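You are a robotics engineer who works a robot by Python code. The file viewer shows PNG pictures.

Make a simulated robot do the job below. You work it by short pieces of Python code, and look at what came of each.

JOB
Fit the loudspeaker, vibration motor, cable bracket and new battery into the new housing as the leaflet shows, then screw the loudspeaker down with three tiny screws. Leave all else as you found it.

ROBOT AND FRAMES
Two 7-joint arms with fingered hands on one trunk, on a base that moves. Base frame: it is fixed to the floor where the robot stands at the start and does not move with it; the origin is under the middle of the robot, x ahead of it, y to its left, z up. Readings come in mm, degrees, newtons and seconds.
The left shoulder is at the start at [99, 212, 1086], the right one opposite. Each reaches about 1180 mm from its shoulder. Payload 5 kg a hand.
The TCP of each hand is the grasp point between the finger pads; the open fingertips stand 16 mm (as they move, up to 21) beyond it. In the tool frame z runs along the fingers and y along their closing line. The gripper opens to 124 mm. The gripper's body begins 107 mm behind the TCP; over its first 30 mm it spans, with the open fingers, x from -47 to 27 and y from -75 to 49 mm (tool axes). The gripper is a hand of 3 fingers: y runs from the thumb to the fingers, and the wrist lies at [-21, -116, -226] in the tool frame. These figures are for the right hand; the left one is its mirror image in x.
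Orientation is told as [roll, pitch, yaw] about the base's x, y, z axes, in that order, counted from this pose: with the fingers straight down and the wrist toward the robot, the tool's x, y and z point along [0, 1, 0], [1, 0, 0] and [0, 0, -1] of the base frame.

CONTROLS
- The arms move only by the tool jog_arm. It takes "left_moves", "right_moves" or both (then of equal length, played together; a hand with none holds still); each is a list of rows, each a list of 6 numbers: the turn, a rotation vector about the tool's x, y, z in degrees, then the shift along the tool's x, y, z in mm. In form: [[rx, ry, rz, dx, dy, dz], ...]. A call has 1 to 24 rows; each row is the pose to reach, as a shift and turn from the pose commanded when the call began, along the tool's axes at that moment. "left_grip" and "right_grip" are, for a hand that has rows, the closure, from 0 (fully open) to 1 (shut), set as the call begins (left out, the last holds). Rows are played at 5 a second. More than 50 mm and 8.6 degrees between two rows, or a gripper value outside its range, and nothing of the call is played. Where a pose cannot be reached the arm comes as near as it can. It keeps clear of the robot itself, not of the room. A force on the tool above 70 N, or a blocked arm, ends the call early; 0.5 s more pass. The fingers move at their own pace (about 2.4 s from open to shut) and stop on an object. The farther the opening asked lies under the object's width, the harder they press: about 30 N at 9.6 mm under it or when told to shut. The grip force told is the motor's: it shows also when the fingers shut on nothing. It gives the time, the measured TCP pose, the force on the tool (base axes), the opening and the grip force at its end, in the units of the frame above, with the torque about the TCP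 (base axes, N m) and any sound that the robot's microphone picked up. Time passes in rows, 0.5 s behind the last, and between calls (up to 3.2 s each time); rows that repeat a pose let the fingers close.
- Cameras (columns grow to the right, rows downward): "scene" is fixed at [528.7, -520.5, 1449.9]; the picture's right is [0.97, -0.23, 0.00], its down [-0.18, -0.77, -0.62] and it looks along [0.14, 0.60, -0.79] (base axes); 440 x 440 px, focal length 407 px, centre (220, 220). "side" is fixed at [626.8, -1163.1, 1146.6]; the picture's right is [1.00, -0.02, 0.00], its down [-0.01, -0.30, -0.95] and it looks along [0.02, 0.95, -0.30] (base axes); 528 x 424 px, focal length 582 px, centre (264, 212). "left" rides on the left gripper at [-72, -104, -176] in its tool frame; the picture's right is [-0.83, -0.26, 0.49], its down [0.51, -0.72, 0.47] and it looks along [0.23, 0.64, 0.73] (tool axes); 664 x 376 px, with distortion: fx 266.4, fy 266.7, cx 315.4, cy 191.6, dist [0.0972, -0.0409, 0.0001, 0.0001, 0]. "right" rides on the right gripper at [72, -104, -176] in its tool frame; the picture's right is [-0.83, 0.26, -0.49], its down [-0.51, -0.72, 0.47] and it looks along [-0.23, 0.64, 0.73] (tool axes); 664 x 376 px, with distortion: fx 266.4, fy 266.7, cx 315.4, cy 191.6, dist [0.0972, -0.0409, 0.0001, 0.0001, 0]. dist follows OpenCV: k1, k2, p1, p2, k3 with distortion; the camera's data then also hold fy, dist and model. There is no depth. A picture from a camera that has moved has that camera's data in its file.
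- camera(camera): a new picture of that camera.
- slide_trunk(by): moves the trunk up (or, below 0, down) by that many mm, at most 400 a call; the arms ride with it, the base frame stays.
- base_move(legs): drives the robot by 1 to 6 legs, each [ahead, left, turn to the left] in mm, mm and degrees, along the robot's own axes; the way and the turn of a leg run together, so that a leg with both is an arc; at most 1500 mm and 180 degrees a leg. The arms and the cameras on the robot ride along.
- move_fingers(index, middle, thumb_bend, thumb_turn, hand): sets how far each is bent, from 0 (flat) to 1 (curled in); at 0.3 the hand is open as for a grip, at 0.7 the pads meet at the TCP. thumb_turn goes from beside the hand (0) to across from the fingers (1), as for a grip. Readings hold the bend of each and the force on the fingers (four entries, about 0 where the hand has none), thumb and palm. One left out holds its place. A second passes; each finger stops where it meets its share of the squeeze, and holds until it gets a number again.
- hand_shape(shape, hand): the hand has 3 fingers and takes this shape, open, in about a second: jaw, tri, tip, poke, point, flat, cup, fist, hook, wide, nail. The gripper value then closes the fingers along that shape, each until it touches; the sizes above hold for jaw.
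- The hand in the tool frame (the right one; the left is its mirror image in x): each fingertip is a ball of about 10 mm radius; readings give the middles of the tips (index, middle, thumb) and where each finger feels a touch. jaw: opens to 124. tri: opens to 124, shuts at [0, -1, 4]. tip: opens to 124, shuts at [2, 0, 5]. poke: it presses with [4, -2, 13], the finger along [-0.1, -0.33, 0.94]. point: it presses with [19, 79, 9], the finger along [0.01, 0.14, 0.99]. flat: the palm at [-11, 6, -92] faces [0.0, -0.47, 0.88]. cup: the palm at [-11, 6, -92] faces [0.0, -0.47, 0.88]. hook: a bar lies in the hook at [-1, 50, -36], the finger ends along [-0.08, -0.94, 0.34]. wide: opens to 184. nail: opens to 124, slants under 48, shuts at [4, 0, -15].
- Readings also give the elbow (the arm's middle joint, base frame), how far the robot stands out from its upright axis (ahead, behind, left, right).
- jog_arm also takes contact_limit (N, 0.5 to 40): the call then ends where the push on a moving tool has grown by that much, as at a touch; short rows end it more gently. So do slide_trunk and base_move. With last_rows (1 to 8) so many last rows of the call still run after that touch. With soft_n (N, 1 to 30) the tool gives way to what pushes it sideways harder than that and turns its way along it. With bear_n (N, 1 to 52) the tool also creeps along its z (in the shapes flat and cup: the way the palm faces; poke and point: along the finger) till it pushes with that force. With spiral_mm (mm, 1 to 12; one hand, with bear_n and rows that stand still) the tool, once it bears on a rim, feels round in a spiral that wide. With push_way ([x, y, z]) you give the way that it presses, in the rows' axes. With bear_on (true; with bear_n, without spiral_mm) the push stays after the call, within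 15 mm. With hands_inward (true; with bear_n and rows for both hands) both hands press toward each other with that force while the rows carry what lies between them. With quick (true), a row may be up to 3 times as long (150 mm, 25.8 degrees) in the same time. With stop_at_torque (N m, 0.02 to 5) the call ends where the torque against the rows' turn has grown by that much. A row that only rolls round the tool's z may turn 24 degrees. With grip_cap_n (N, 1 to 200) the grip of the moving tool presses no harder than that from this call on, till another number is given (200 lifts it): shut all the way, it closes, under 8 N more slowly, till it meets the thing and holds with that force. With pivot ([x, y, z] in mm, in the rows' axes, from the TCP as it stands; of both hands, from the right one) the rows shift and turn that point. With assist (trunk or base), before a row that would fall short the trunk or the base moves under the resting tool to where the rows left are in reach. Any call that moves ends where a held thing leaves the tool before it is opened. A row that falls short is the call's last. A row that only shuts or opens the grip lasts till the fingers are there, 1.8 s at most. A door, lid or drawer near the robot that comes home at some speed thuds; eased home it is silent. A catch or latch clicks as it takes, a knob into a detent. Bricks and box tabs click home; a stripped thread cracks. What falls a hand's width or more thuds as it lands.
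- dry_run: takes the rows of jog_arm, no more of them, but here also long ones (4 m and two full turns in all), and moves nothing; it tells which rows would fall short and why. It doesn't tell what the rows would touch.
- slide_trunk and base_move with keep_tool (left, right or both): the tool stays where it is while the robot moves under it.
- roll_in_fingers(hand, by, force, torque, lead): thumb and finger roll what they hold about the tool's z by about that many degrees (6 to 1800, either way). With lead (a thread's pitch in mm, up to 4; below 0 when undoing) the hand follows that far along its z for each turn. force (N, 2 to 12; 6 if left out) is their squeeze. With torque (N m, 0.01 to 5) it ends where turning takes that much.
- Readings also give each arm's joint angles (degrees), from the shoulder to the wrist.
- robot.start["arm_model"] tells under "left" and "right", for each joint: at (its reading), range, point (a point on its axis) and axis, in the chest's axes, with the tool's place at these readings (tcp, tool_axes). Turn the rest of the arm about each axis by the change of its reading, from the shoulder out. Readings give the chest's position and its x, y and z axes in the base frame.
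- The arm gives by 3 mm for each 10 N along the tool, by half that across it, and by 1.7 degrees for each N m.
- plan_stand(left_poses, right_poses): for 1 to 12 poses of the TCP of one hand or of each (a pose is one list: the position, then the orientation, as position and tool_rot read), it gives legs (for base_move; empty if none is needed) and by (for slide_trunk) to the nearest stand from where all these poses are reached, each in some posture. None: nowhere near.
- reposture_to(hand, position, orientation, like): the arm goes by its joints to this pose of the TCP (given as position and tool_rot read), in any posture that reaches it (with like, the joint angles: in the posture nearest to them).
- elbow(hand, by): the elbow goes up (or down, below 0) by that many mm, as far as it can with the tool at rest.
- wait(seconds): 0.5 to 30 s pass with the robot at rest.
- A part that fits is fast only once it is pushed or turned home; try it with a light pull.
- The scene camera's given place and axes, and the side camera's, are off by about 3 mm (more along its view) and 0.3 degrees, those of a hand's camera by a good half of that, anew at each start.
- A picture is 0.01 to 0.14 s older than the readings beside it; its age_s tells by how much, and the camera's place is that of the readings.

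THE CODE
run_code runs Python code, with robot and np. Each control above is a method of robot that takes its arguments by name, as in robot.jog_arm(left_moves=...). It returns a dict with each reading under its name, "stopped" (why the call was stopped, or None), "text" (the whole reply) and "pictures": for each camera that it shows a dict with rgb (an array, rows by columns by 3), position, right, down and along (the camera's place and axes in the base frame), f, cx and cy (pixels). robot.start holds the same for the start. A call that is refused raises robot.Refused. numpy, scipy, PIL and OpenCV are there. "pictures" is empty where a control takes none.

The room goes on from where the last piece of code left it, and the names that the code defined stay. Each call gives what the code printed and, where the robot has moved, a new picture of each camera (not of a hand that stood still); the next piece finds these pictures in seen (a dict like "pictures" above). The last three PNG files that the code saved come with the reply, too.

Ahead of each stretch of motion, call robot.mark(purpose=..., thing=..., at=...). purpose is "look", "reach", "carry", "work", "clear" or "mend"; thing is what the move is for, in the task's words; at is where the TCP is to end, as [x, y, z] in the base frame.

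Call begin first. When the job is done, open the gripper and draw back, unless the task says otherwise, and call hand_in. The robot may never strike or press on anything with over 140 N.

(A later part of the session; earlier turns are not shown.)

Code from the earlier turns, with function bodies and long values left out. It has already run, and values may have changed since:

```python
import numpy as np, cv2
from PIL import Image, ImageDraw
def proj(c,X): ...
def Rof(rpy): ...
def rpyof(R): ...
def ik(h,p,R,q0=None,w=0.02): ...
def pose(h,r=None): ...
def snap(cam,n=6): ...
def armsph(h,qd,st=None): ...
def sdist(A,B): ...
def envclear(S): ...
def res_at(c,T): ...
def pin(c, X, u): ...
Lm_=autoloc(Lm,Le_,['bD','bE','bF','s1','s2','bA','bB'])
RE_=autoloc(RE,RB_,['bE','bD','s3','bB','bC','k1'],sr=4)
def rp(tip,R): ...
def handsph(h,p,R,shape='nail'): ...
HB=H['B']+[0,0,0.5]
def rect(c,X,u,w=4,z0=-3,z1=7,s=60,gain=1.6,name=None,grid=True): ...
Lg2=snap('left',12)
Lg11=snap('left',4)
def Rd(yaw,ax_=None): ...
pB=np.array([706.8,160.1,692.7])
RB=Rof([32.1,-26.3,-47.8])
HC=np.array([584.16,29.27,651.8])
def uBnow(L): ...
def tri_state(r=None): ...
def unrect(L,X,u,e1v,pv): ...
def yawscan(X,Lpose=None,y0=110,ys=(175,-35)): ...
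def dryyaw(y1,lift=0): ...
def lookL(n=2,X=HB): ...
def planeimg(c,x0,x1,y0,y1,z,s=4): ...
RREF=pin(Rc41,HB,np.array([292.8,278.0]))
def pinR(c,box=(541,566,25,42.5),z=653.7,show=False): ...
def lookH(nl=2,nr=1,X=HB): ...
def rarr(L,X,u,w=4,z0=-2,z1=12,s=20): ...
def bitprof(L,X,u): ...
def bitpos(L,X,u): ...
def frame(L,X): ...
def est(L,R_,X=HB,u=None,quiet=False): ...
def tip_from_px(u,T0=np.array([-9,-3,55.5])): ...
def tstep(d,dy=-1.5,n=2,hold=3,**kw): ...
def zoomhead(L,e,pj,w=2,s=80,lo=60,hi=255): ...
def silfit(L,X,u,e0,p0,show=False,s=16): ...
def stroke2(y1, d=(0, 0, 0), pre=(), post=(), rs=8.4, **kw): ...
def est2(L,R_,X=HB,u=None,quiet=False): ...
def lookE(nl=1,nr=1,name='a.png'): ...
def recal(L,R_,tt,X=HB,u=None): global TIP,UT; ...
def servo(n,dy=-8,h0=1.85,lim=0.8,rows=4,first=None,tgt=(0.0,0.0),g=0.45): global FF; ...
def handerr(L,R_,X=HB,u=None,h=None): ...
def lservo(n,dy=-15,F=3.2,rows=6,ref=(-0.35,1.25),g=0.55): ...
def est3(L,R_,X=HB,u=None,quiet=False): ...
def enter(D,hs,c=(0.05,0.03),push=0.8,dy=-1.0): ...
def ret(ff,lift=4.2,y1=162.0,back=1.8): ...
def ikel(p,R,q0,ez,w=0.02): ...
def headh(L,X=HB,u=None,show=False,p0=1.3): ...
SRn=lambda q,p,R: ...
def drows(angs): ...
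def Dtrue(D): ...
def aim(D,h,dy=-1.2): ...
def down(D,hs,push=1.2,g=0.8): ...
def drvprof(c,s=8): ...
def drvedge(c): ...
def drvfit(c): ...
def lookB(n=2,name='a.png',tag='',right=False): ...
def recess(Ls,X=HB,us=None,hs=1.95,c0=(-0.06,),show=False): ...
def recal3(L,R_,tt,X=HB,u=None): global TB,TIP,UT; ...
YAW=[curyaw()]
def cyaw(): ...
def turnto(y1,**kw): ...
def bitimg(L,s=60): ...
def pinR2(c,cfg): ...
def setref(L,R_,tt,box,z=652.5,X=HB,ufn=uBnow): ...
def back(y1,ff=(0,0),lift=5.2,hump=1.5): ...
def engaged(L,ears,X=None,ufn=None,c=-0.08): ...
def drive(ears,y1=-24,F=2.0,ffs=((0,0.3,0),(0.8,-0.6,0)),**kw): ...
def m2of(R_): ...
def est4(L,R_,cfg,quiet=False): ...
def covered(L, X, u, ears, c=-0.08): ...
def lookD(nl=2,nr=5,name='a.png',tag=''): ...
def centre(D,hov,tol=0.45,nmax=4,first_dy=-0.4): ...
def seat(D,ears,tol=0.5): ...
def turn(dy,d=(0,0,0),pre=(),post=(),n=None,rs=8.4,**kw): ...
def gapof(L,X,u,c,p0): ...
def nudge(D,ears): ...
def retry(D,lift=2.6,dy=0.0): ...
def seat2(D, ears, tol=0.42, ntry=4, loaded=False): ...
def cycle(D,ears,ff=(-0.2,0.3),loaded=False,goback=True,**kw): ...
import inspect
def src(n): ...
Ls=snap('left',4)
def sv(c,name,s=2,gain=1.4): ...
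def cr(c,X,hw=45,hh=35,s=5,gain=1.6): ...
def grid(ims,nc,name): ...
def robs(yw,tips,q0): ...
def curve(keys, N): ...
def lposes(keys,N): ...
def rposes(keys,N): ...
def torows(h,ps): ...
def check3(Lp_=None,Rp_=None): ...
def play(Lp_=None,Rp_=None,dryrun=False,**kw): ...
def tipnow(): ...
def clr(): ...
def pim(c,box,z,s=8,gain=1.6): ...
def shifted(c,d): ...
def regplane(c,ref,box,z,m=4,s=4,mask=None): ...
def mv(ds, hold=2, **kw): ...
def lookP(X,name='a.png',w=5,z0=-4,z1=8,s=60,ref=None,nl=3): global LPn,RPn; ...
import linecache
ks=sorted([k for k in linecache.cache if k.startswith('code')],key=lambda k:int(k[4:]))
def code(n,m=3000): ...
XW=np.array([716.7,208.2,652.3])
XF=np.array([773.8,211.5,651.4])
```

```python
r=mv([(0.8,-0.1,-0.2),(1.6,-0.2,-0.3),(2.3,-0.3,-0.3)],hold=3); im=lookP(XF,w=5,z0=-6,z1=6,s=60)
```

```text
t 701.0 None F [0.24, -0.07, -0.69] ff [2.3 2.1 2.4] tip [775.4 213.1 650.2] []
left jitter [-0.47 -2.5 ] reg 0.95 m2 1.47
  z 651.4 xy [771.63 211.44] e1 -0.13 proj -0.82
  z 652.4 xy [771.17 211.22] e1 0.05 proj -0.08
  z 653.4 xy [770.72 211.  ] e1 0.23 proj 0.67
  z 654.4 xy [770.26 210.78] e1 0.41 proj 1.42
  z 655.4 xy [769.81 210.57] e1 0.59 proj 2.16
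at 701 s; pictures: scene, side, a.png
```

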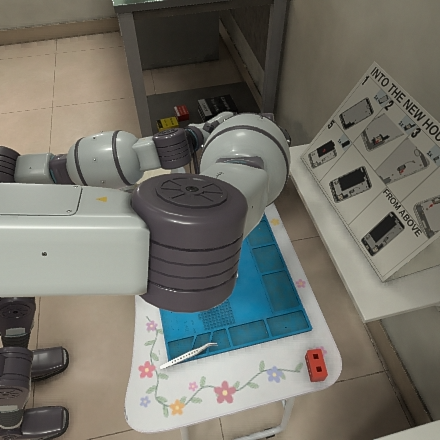

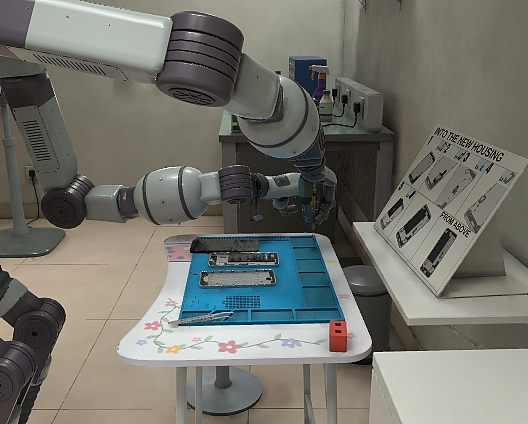

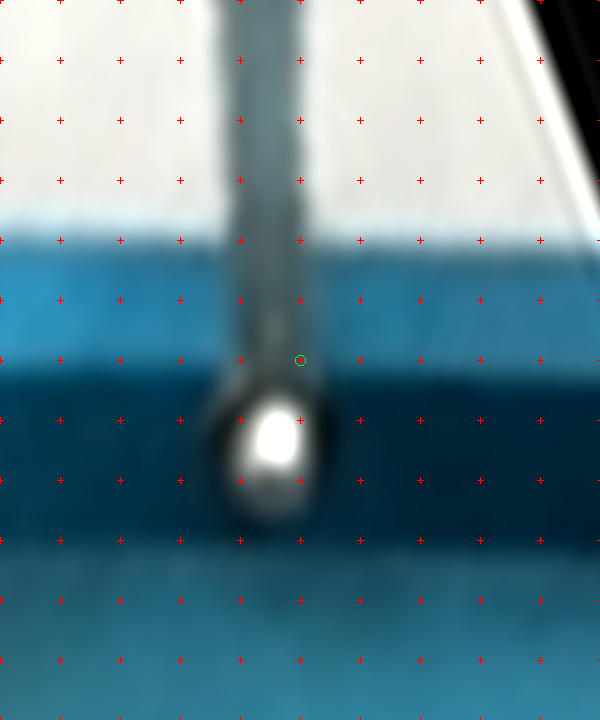

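```python
r=mv([(0.9,0,0.1),(1.7,0,0.2)],hold=3); im=lookP(XF,w=5,z0=-6,z1=6,s=60)
```

```text
t 702.1 None F [-0.43, 0.35, -0.35] ff [2.3 2.  2.4] tip [777.8 214.4 651.5] []
left jitter [-0.5  -2.38] reg 0.94 m2 1.04
  z 651.4 xy [773.53 211.83] e1 -0.35 proj -0.09
  z 652.4 xy [773.07 211.62] e1 -0.18 proj 0.65
  z 653.4 xy [772.62 211.4 ] e1 -0.00 proj 1.40
  z 654.4 xy [772.16 211.18] e1 0.17 proj 2.15
  z 655.4 xy [771.71 210.97] e1 0.35 proj 2.89
at 702 s; pictures: scene, side, a.png
```

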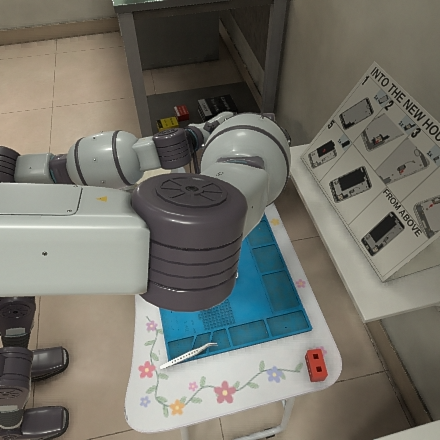

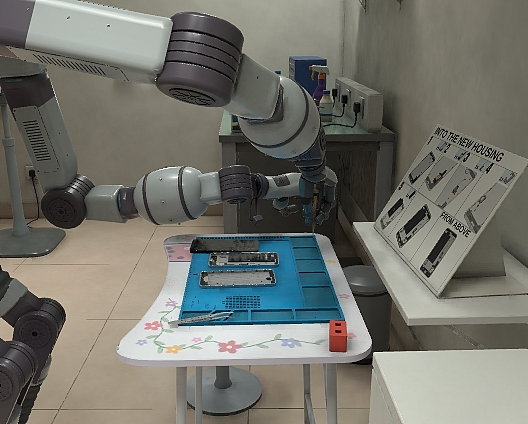

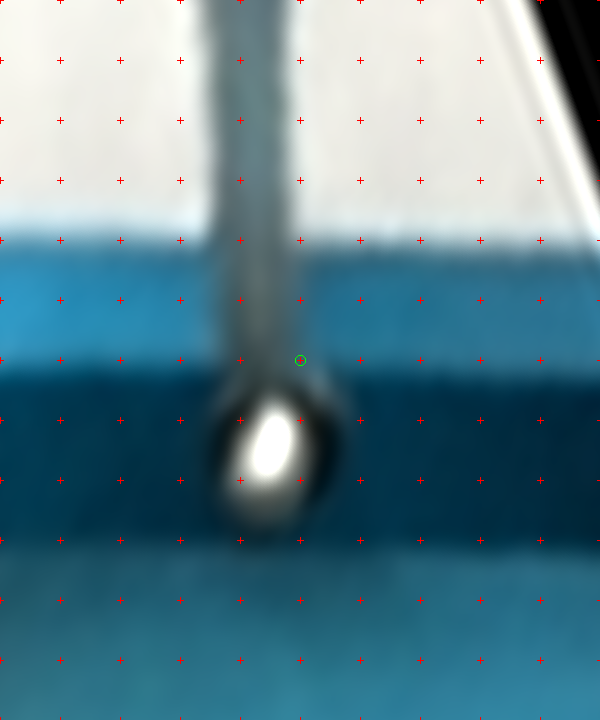

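```python
r=mv([(0,0,0.4),(0,0,0.8),(0,0,1.2)],hold=3); im=lookP(XF,w=5,z0=-6,z1=6,s=60)
```

```text
t 703.4 None F [-0.19, -0.05, -0.41] ff [2.3 2.1 2.5] tip [778.3 212.4 653. ] []
left jitter [-0.6 -2.5] reg 0.94 m2 1.39
  z 651.4 xy [774.16 212.18] e1 -0.65 proj 0.16
  z 652.4 xy [773.7  211.96] e1 -0.47 proj 0.90
  z 653.4 xy [773.25 211.74] e1 -0.29 proj 1.65
  z 654.4 xy [772.79 211.53] e1 -0.11 proj 2.40
  z 655.4 xy [772.34 211.31] e1 0.07 proj 3.14
at 703 s; pictures: scene, side, a.png
```

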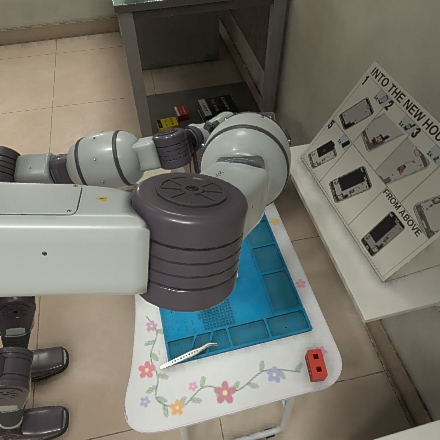

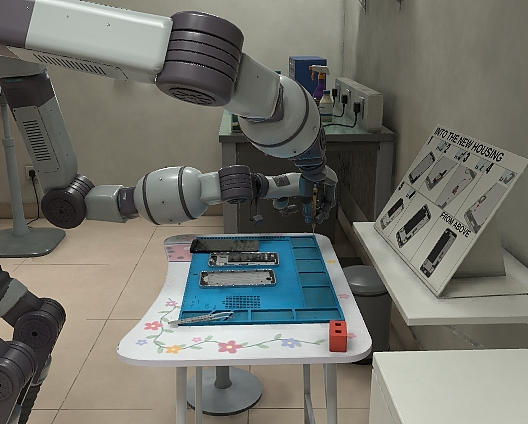

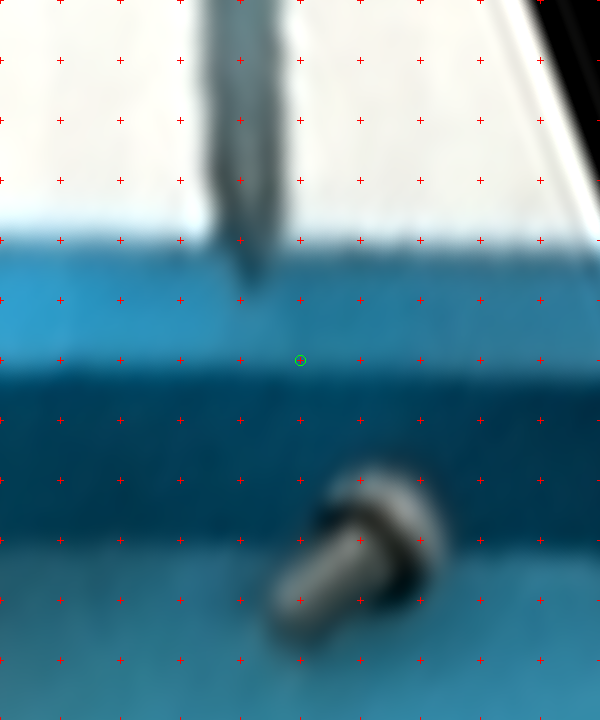

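```python
robot.mark(purpose='reach',thing='second tiny screw',at=[float(x) for x in pose('right')[0]+[-1.0,-4.6,-3.1]])
r=mv([(-0.7,-2.3,-0.2),(-1.0,-4.3,-1.2),(-1.0,-4.6,-3.1)],hold=3); im=lookP(XF,w=6,z0=-6,z1=6,s=55)
```

```text
t 704.7 None F [-0.24, -0.08, -0.47] ff [2.3 2.1 2.4] tip [775.7 209.5 650.6] []
left jitter [-0.4  -2.63] reg 0.95 m2 1.39
  z 651.4 xy [771.61 206.79] e1 4.51 proj -0.98
  z 652.4 xy [771.15 206.57] e1 4.69 proj -0.23
  z 653.4 xy [770.69 206.35] e1 4.87 proj 0.51
  z 654.4 xy [770.24 206.13] e1 5.05 proj 1.26
  z 655.4 xy [769.78 205.91] e1 5.22 proj 2.00
at 705 s; pictures: scene, right, side, a.png
```

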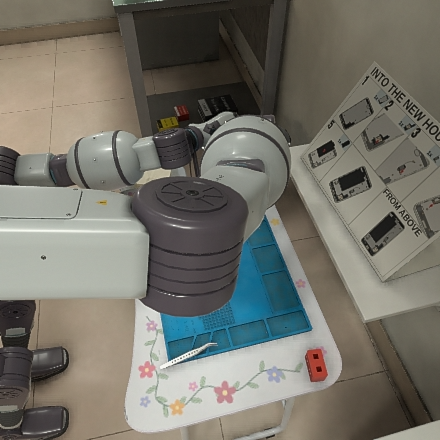

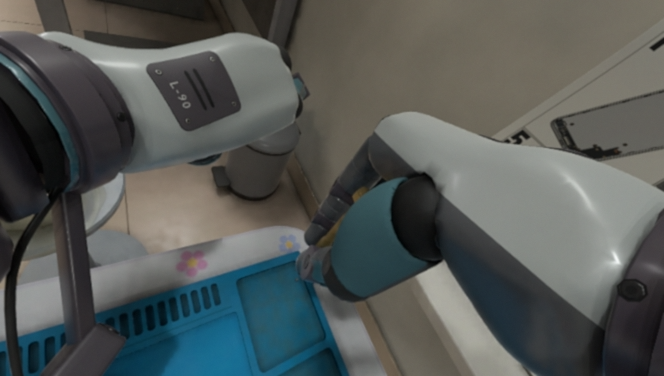

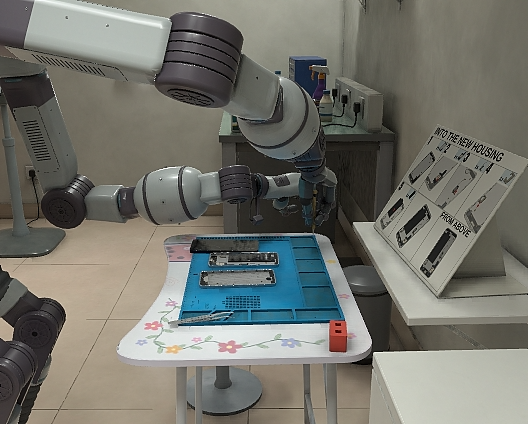

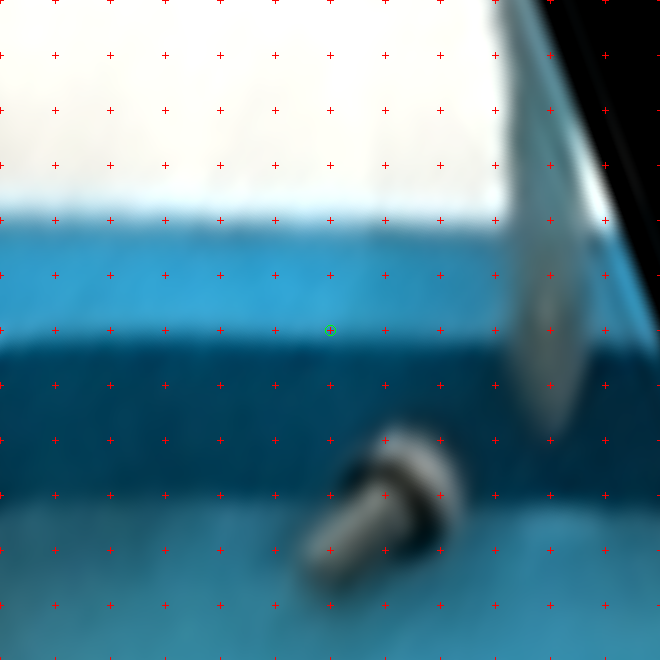

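```python
r=mv([(0.4,0.7,-0.6),(0.4,1.9,-0.75)],hold=3); im=lookP(XF,w=6,z0=-6,z1=6,s=55)
```

```text
t 705.8 None F [0.22, -0.18, -0.52] ff [2.3 2.2 2.4] tip [777.6 210.4 650.8] []
left jitter [-0.58 -2.42] reg 0.94 m2 1.20
  z 651.4 xy [772.05 208.31] e1 3.03 proj -0.76
  z 652.4 xy [771.6  208.09] e1 3.21 proj -0.02
  z 653.4 xy [771.14 207.87] e1 3.39 proj 0.73
  z 654.4 xy [770.69 207.65] e1 3.57 proj 1.48
  z 655.4 xy [770.23 207.44] e1 3.74 proj 2.22
at 706 s; pictures: scene, side, a.png
```

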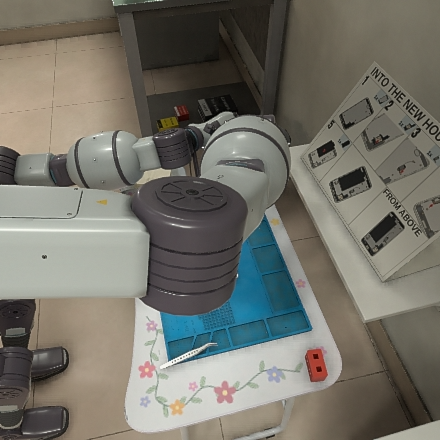

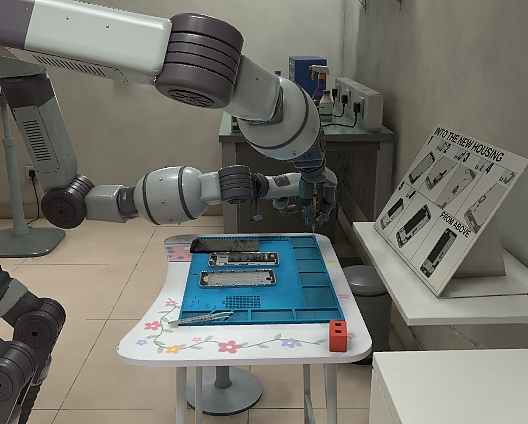

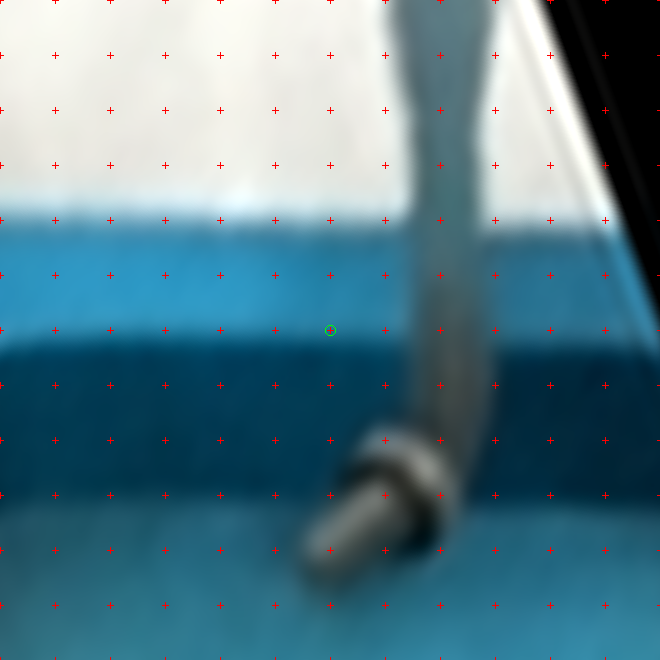

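```python
r=mv([(-0.7,0.3,0),(-1.3,0.55,0)],hold=3); im=lookP(XF,w=6,z0=-6,z1=6,s=55)
```

```text
t 707.5 None F [0.04, 0.25, -0.07] ff [2.2 2.1 2.4] tip [776.5 209.9 650.2] []
left jitter [-0.53 -2.58] reg 0.95 m2 1.37
  z 651.4 xy [770.8 208.4] e1 2.83 proj -1.23
  z 652.4 xy [770.35 208.19] e1 3.01 proj -0.48
  z 653.4 xy [769.9  207.97] e1 3.18 proj 0.26
  z 654.4 xy [769.44 207.75] e1 3.36 proj 1.01
  z 655.4 xy [768.99 207.54] e1 3.54 proj 1.76
at 708 s; pictures: scene, side, a.png
```

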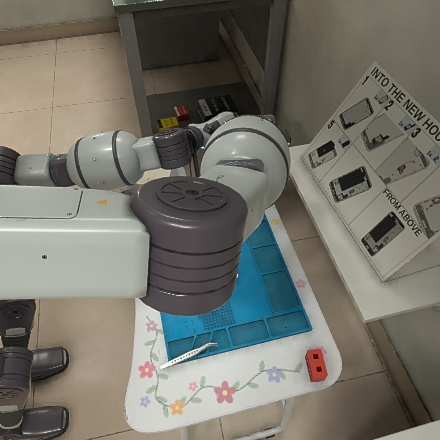

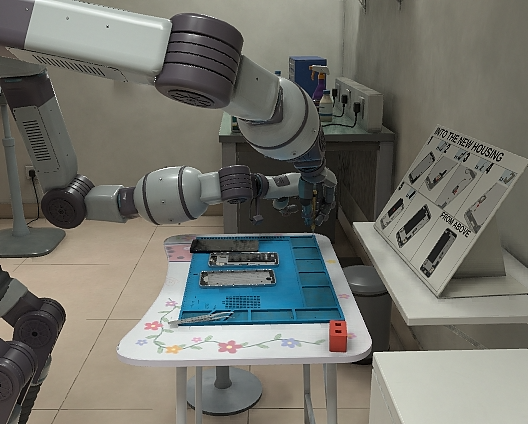

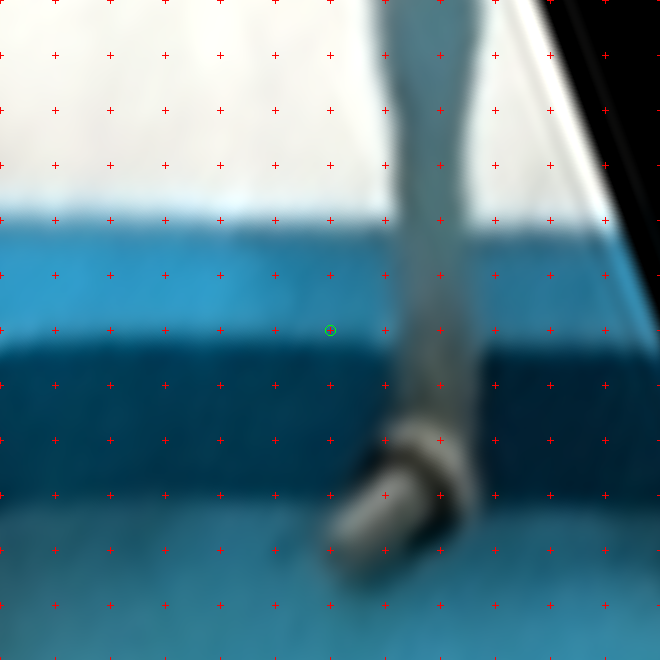

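```python
robot.mark(purpose='carry',thing='second tiny screw',at=[float(x) for x in pose('right')[0]+[-2.5,1.5,4.5]])
r=mv([(-0.2,0,0.7),(-0.6,0.3,1.7),(-1.4,0.8,3),(-2.5,1.5,4.5)],hold=2); im=lookP(XF,w=6,z0=-6,z1=6,s=55)
```

```text
t 708.9 None F [0.15, -0.07, -0.36] ff [2.4 2.1 2.4] tip [772.6 212.2 654.5] []
left jitter [-0.53 -2.58] reg 0.95 m2 1.40
  z 651.4 xy [770.06 211.08] e1 0.10 proj -1.43
  z 652.4 xy [769.6  210.86] e1 0.28 proj -0.68
  z 653.4 xy [769.15 210.65] e1 0.45 proj 0.07
  z 654.4 xy [768.69 210.43] e1 0.63 proj 0.81
  z 655.4 xy [768.24 210.21] e1 0.81 proj 1.56
at 709 s; pictures: scene, right, side, a.png
```

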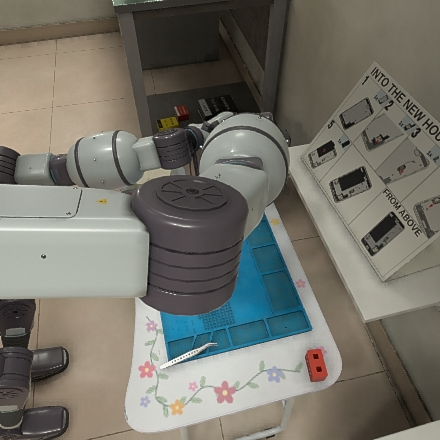

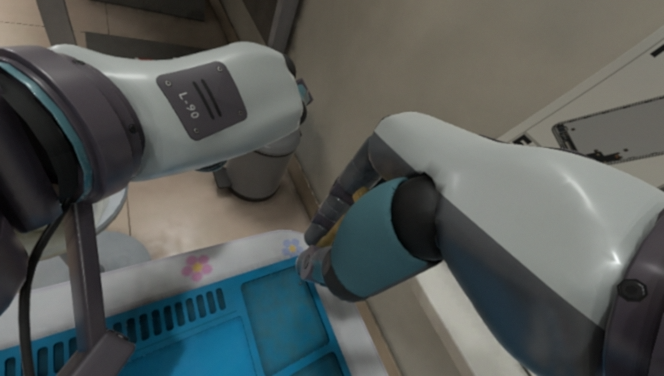

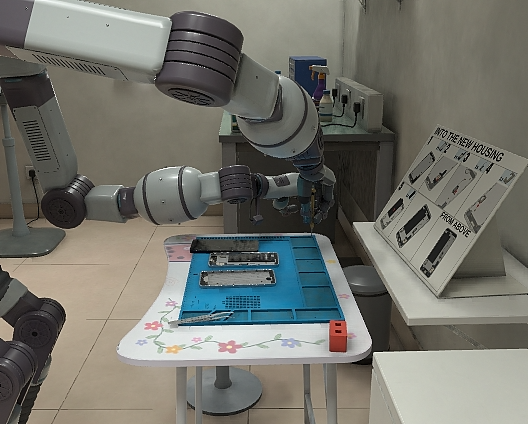

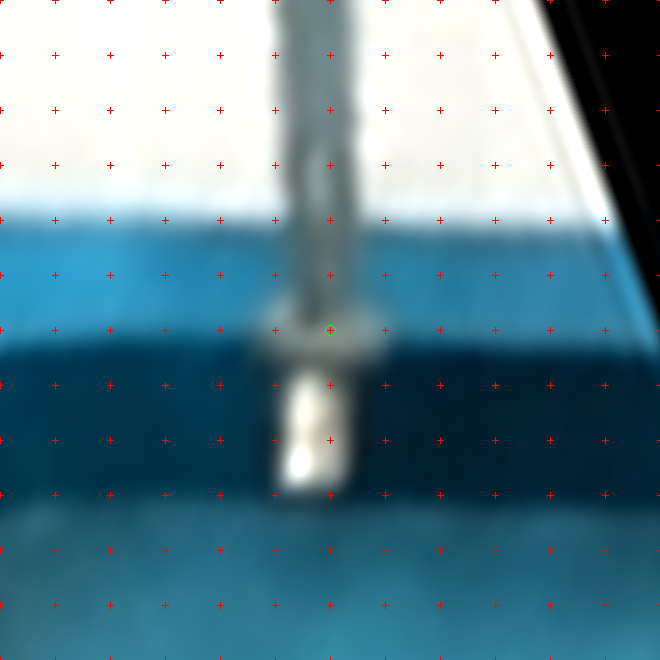

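```python
bx2=(525,600,12,62)
def pimg(c,box,z,s,gain=1.6):
    im=pim(c,box,z,s,gain); d=ImageDraw.Draw(im)
    for x in range(int(box[0]//5+1)*5,int(box[1]),5): d.line([(x-box[0])*s,0,(x-box[0])*s,6],fill='yellow'); d.text(((x-box[0])*s-8,7),str(x),fill='yellow')
    for y in range(int(box[2]//5+1)*5,int(box[3]),5): d.line([0,(box[3]-y)*s,6,(box[3]-y)*s],fill='yellow'); d.text((8,(box[3]-y)*s-5),str(y),fill='yellow')
    for X_ in (HA,HB,HC):
        u,v=(X_[0]-box[0])*s,(box[3]-X_[1])*s; d.line([u-4,v,u+4,v],fill='red'); d.line([u,v-4,u,v+4],fill='red')
    return im
HA=np.array([540.77,45.06,651.8])
Lz=pin(Ls,HB,uBnow(Ls))
cands=[(n,c) for n,c in globals().items() if isinstance(c,dict) and 'rgb' in c and 'position' in c and c['rgb'].shape[1]==664]
out=[]
for n,c in cands:
    u=proj(c,HA); v=np.array(c['position'])-HA
    if 5<u[0]<659 and 5<u[1]<371 and v@np.array(c['along'])<0: out.append((round(res_at(c,HA),2),n,round(np.degrees(np.arctan2(v[1],v[0]))),round(np.degrees(np.arcsin(v[2]/np.linalg.norm(v)))),c.get('st',{}).get('t')))
print(sorted(out)[:40])
grid([pimg(RREF,bx2,651.8,9,1.3),pimg(Lz,bx2,651.8,9)],2,'a.png')
```

```text
[(np.float64(0.24), 'L1', 155, 56, 9.9), (np.float64(0.35), 'L2', 146, 50, 26.6), (np.float64(0.35), 'La', 146, 50, 27.5), (np.float64(0.35), 'La_', 146, 50, 27.5), (np.float64(0.35), 'Lb', 146, 50, 29.5), (np.float64(0.35), 'Lb_', 146, 50, 29.5), (np.float64(0.35), 'Lc_', 146, 50, 31.3), (np.float64(0.35), 'Le', 146, 50, 36.3), (np.float64(0.35), 'Le_', 146, 50, 36.3), (np.float64(0.35), 'Lj', 146, 50, 51.6), (np.float64(0.35), 'Lj_', 146, 50, 51.6), (np.float64(0.35), 'Lk', 146, 50, 53.7), (np.float64(0.35), 'Lk2', 146, 50, 54.3), (np.float64(0.35), 'Lk_', 146, 50, 53.7), (np.float64(0.35), 'Ll', 146, 50, 56.2), (np.float64(0.35), 'Ll_',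 146, 50, 56.2), (np.float64(0.35), 'Lm', 146, 50, 58.6), (np.float64(0.36), 'Ld', 146, 50, 34.4), (np.float64(0.36), 'Ld_', 146, 50, 34.4), (np.float64(0.36), 'Lm_', 146, 50, 58.6), (np.float64(0.41), 'Lg11', 144, 32, 258.1), (np.float64(0.41), 'Lg5', 144, 33, 230.1), (np.float64(0.41), 'Lg7', 144, 32, 239.8), (np.float64(0.41), 'Lg9', 144, 32, 244.2), (np.float64(0.55), 'Lg13', 147, 29, 264.9), (np.float64(0.57), 'Lh6', 157, 59, 157.1), (np.float64(0.63), 'RC_', -80, 64, 108.9), (np.float64(0.64), 'RC', -80, 63, 108.9), (np.float64(0.64), 'RD_', -80, 64, 110.8), (np.float64(0.65), 'RD', -80, 64, 110.8), (np.float64(0.66), 'RB_', -79, 65, 106.1), (np.float64(0.71), 'RE', -86, 73, 115.1), (np.float64(0.71), 'RE_', -86, 73, 115.1), (np.float64(0.72), 'Rj_', -98, 59, 51.6), (np.float64(0.73), 'Rj', -98, 59, 51.6), (np.float64(0.74), 'Lg2', 76, 49, 221.6), (np.float64(0.74), 'Lg3', 76, 50, 225.2), (np.float64(0.76), 'Lg4', 76, 51, 227.3), (np.float64(0.8), 'Lg1', 78, 53, 219.5), (np.float64(0.8), 'R9', -120, 56, 26.6)]
at 709 s; pictures: a.png
```

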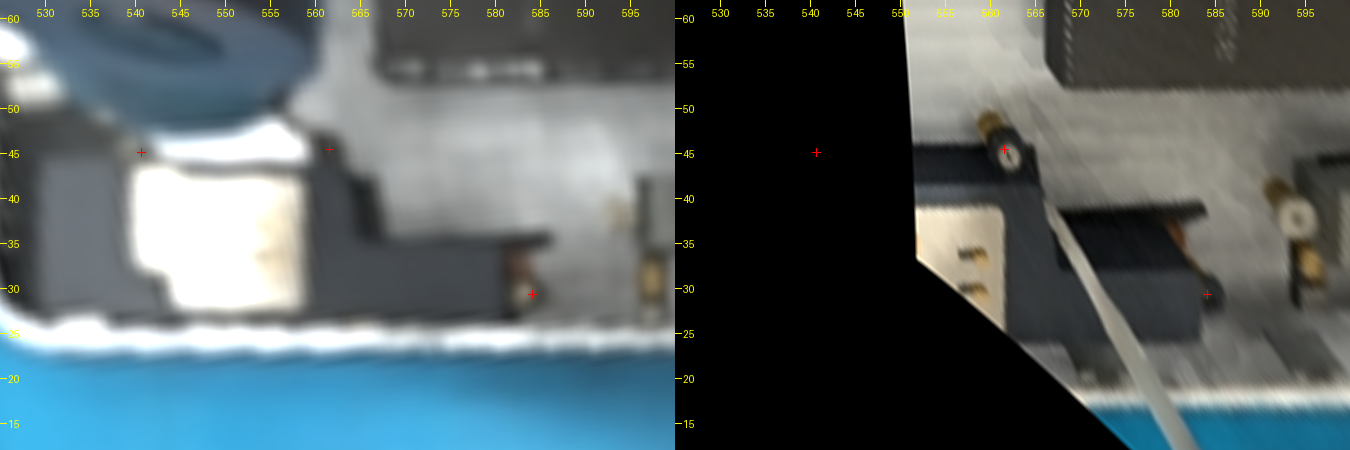

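```python
ims=[]
for c in (Lm_,Lg11,Lg2,RE_):
    for X_ in (HA,HC):
        ims.append(rect(c,X_,proj(c,X_),w=12,z0=-9,z1=11,s=14,gain=1.7,grid=False))
grid(ims,4,'a.png')
for c in (Lm_,Lg11,Lg2,RE_): print(np.round(c['position']))
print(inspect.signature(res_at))
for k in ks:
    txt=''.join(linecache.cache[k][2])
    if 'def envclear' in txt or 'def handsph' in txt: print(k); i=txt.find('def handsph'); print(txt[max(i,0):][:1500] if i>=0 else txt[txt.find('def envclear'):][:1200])
```

```text
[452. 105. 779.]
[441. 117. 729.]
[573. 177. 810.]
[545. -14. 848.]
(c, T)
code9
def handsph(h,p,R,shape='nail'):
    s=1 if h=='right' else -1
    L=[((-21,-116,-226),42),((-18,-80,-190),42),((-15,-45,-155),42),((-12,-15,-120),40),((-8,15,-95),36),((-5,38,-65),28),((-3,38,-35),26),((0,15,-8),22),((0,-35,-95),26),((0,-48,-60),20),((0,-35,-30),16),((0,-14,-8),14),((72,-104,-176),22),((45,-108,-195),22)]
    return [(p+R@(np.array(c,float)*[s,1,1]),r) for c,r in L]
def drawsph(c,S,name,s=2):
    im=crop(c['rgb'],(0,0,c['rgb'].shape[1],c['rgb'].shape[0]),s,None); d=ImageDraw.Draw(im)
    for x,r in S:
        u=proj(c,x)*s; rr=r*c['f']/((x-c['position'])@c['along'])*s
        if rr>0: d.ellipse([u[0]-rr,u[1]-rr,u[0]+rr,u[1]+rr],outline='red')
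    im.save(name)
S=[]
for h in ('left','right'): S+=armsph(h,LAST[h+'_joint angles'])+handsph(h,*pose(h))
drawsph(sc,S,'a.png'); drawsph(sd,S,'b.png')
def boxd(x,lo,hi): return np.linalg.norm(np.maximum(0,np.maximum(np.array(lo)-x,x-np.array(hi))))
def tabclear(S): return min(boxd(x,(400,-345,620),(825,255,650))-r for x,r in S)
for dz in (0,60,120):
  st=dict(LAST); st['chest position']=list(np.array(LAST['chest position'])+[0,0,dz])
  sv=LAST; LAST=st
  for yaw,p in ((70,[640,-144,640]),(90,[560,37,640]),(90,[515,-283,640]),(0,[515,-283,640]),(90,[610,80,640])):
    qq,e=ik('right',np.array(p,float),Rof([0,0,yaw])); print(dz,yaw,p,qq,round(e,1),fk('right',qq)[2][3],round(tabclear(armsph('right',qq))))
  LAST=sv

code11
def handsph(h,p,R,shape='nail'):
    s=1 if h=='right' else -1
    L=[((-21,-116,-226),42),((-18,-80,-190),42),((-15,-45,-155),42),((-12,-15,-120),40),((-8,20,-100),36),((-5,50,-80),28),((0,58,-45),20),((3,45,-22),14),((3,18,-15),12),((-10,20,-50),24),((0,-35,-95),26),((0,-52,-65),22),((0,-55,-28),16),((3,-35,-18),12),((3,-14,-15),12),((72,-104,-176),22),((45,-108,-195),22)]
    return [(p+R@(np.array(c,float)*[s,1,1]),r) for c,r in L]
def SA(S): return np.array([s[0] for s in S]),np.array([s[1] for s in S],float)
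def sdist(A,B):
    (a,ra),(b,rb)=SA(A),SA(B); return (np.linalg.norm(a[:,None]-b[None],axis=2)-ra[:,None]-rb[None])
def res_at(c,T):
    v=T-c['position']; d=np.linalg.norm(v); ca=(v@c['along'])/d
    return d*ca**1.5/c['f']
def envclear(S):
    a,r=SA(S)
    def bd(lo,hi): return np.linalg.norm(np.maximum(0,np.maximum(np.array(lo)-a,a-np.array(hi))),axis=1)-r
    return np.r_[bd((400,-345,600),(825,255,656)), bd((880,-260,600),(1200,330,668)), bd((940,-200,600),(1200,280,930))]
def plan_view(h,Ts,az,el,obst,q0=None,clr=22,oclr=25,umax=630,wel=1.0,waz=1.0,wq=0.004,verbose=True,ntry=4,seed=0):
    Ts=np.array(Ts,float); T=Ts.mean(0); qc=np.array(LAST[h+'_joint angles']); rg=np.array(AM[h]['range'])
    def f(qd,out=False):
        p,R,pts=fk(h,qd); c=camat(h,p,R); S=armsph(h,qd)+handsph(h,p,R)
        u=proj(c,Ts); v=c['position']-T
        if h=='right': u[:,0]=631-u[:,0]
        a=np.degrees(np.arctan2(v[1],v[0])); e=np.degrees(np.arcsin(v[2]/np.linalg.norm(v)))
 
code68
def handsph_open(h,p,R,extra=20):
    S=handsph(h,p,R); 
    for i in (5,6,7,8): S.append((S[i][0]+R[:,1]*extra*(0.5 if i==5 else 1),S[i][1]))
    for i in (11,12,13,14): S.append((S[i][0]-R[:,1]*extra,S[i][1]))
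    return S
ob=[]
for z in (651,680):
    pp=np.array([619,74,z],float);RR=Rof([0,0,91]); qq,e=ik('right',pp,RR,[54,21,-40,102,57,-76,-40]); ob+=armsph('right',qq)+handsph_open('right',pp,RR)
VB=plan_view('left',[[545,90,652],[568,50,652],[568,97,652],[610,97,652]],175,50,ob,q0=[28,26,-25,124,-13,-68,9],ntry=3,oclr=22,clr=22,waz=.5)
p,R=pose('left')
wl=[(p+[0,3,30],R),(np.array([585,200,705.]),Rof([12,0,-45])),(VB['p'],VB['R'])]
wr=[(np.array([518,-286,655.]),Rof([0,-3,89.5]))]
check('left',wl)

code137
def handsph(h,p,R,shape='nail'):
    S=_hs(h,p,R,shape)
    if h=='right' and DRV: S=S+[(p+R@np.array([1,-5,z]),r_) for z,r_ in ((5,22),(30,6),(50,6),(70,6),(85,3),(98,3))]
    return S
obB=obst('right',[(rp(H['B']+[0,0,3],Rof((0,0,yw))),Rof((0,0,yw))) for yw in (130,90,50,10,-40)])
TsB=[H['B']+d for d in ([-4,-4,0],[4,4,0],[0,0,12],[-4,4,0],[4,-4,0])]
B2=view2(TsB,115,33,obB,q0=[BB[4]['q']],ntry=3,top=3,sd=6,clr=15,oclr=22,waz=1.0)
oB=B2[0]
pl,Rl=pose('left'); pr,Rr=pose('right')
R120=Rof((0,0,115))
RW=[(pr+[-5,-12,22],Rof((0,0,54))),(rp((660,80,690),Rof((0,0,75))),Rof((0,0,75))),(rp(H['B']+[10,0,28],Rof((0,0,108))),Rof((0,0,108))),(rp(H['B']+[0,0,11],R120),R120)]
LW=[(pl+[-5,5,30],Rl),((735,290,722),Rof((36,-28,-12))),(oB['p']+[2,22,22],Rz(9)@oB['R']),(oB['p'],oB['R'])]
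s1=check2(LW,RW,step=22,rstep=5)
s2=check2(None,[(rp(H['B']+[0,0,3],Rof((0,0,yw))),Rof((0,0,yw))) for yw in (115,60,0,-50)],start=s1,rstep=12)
at 709 s; pictures: a.png
```

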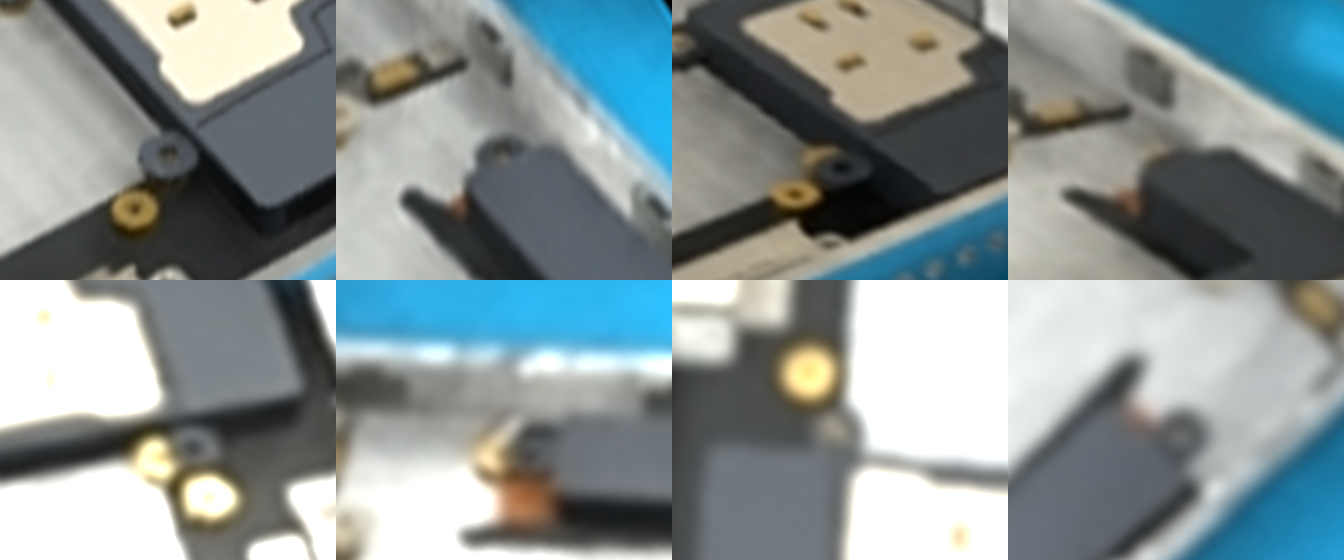

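```python
print(pB,rpyof(RB))
pA=np.array([706.8,159.3,692.0])+[-20.85,-0.4,0]; RAo=Rof([32,-26.2,-47.5])
pl,Rl=pose('left'); t0=tipnow()
LK=[(0,np.r_[pl,rpyof(Rl)]),(0.15,np.r_[pl+[0,0,6],rpyof(Rl)]),(0.3,np.r_[pl+[-3,-8,24],40,-30,4]),(0.58,[728,305,726,37,-29,-13]),(0.87,np.r_[pA+[-1,25,20],33,-26.5,-44]),(1,np.r_[pA,32,-26.2,-47.5])]
RK=[(0,np.r_[t0,50]),(0.08,np.r_[t0+[-3,-6,14],52]),(0.3,[730,135,690,75]),(0.58,[630,58,692,118]),(0.82,[550,45,678,155]),(0.93,[541,45,666,164]),(1,[540.8,45,661,165])]
LP=lposes(LK,24); RP=rposes(RK,24); check3(LP,RP)
ql,e=ik('left',pA,RAo,np.array([34.9,37.9,-30.2,114.3,1.9,-31.0,4.7])); SL=armsph('left',ql)+handsph('left',pA,RAo); print(round(envclear(SL).min()))
for sgn,ys in ((1,range(240,315,10)),(-1,range(230,-100,-20))):
    q=np.array([111.8,5.8,-113.5,94.9,88.5,-104.5,-151.4]); out=[]
    for yw in ys:
        p=rp(HA+[0,0,1],Rd(yw)); q,e=ik('right',p,Rd(yw),q); S_=armsph('right',q)+handsph('right',p,Rd(yw))[:17]; out.append((yw,round(e),round(sdist(SL,S_).min()),q[4:].round().tolist()))
    print(out)
```

```text
[706.8 160.1 692.7] [ 32.1 -26.3 -47.8]
[(0, 13, 43), (0, 14, 43), (0, 15, 45), (0, 17, 50), (0, 20, 57), (0, 24, 63), (0, 28, 66), (0, 32, 66), (0, 36, 63), (0, 40, 60), (0, 46, 55), (0, 52, 51), (0, 59, 49), (0, 62, 47), (0, 56, 47), (0, 50, 49), (0, 46, 52), (0, 44, 57), (0, 42, 60), (0, 39, 57), (0, 36, 48), (0, 31, 42), (0, 25, 39), (0, 17, 37)] {'left': (np.float64(21.7), np.float64(5.8)), 'right': (np.float64(20.9), np.float64(7.1))} {'left': [33.0, 40.0, -31.0, 117.0, -2.0, -32.0, 9.0], 'right': [104.0, 19.0, -101.0, 89.0, 113.0, -86.0, -95.0]}
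17
[(240, 0, 16, [91.0, -105.0, -144.0]), (250, 0, 17, [87.0, -104.0, -150.0]), (260, 0, 11, [83.0, -104.0, -156.0]), (270, 0, 11, [78.0, -102.0, -162.0]), (280, 0, 18, [73.0, -101.0, -168.0]), (290, 0, 26, [73.0, -91.0, -171.0]), (300, 0, 23, [74.0, -75.0, -171.0]), (310, 1, 24, [69.0, -67.0, -171.0])]
[(230, 0, 14, [95.0, -104.0, -138.0]), (210, 0, 17, [103.0, -101.0, -125.0]), (190, 0, 24, [108.0, -95.0, -112.0]), (170, 0, 30, [112.0, -88.0, -99.0]), (150, 0, 37, [113.0, -78.0, -85.0]), (130, 0, 35, [112.0, -66.0, -70.0]), (110, 0, 29, [106.0, -53.0, -52.0]), (90, 0, 24, [92.0, -41.0, -26.0]), (70, 0, 24, [67.0, -41.0, 7.0]), (50, 0, 28, [42.0, -50.0, 36.0]), (30, 0, 37, [25.0, -63.0, 59.0]), (10, 0, 51, [12.0, -79.0, 76.0]), (-10, 0, 68, [4.0, -96.0, 90.0]), (-30, 0, 37, [-3.0, -111.0, 101.0]), (-50, 0, 24, [-35.0, -114.0, 84.0]), (-70, 0, 26, [-55.0, -114.0, 86.0]), (-90, 11, 10, [-65.0, -114.0, 96.0])]
at 709 s; pictures: none, as the robot has not moved
```

```python
robot.mark(purpose='carry',thing='second tiny screw to the loudspeaker',at=[float(x) for x in RP[-1][0]])
r=play(LP,RP); YAW[0]=165; clr(); tri_state()
LA0=snap('left',6); RA0=snap('right',6); sv(LA0,'b.png'); sv(RA0,'c.png',2,1.2); rect(LA0,HA,proj(LA0,HA),w=9,z0=-6,z1=16,s=40,gain=1.9,name='a.png'); print(proj(LA0,HA),m2of(RA0))
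```

```text
t 714.4 None L [686.8, 157.6, 691.1] [32.1, -26.3, -47.3] [-0.2, 0.0, 0.2] [124.7, 496.6, 807.2] | R tip [541.4  44.4 661.2] yaw 165.0 [-0.2, -0.7, -0.7] [2.3 2.  2.4] [524.3, -332.1, 1054.6] []
env {'left': 16, 'right': 57} mutual 37
centre [-4.2  2.1] gaps im,mt,ti [106. 122. 132.] ff [2.3 2.  2.4] normal [-0.12 -0.06  0.99]
[633.15  36.62] 1.3695808886773175
at 714 s; pictures: scene, right, left, side, b.png, c.png, a.png
```

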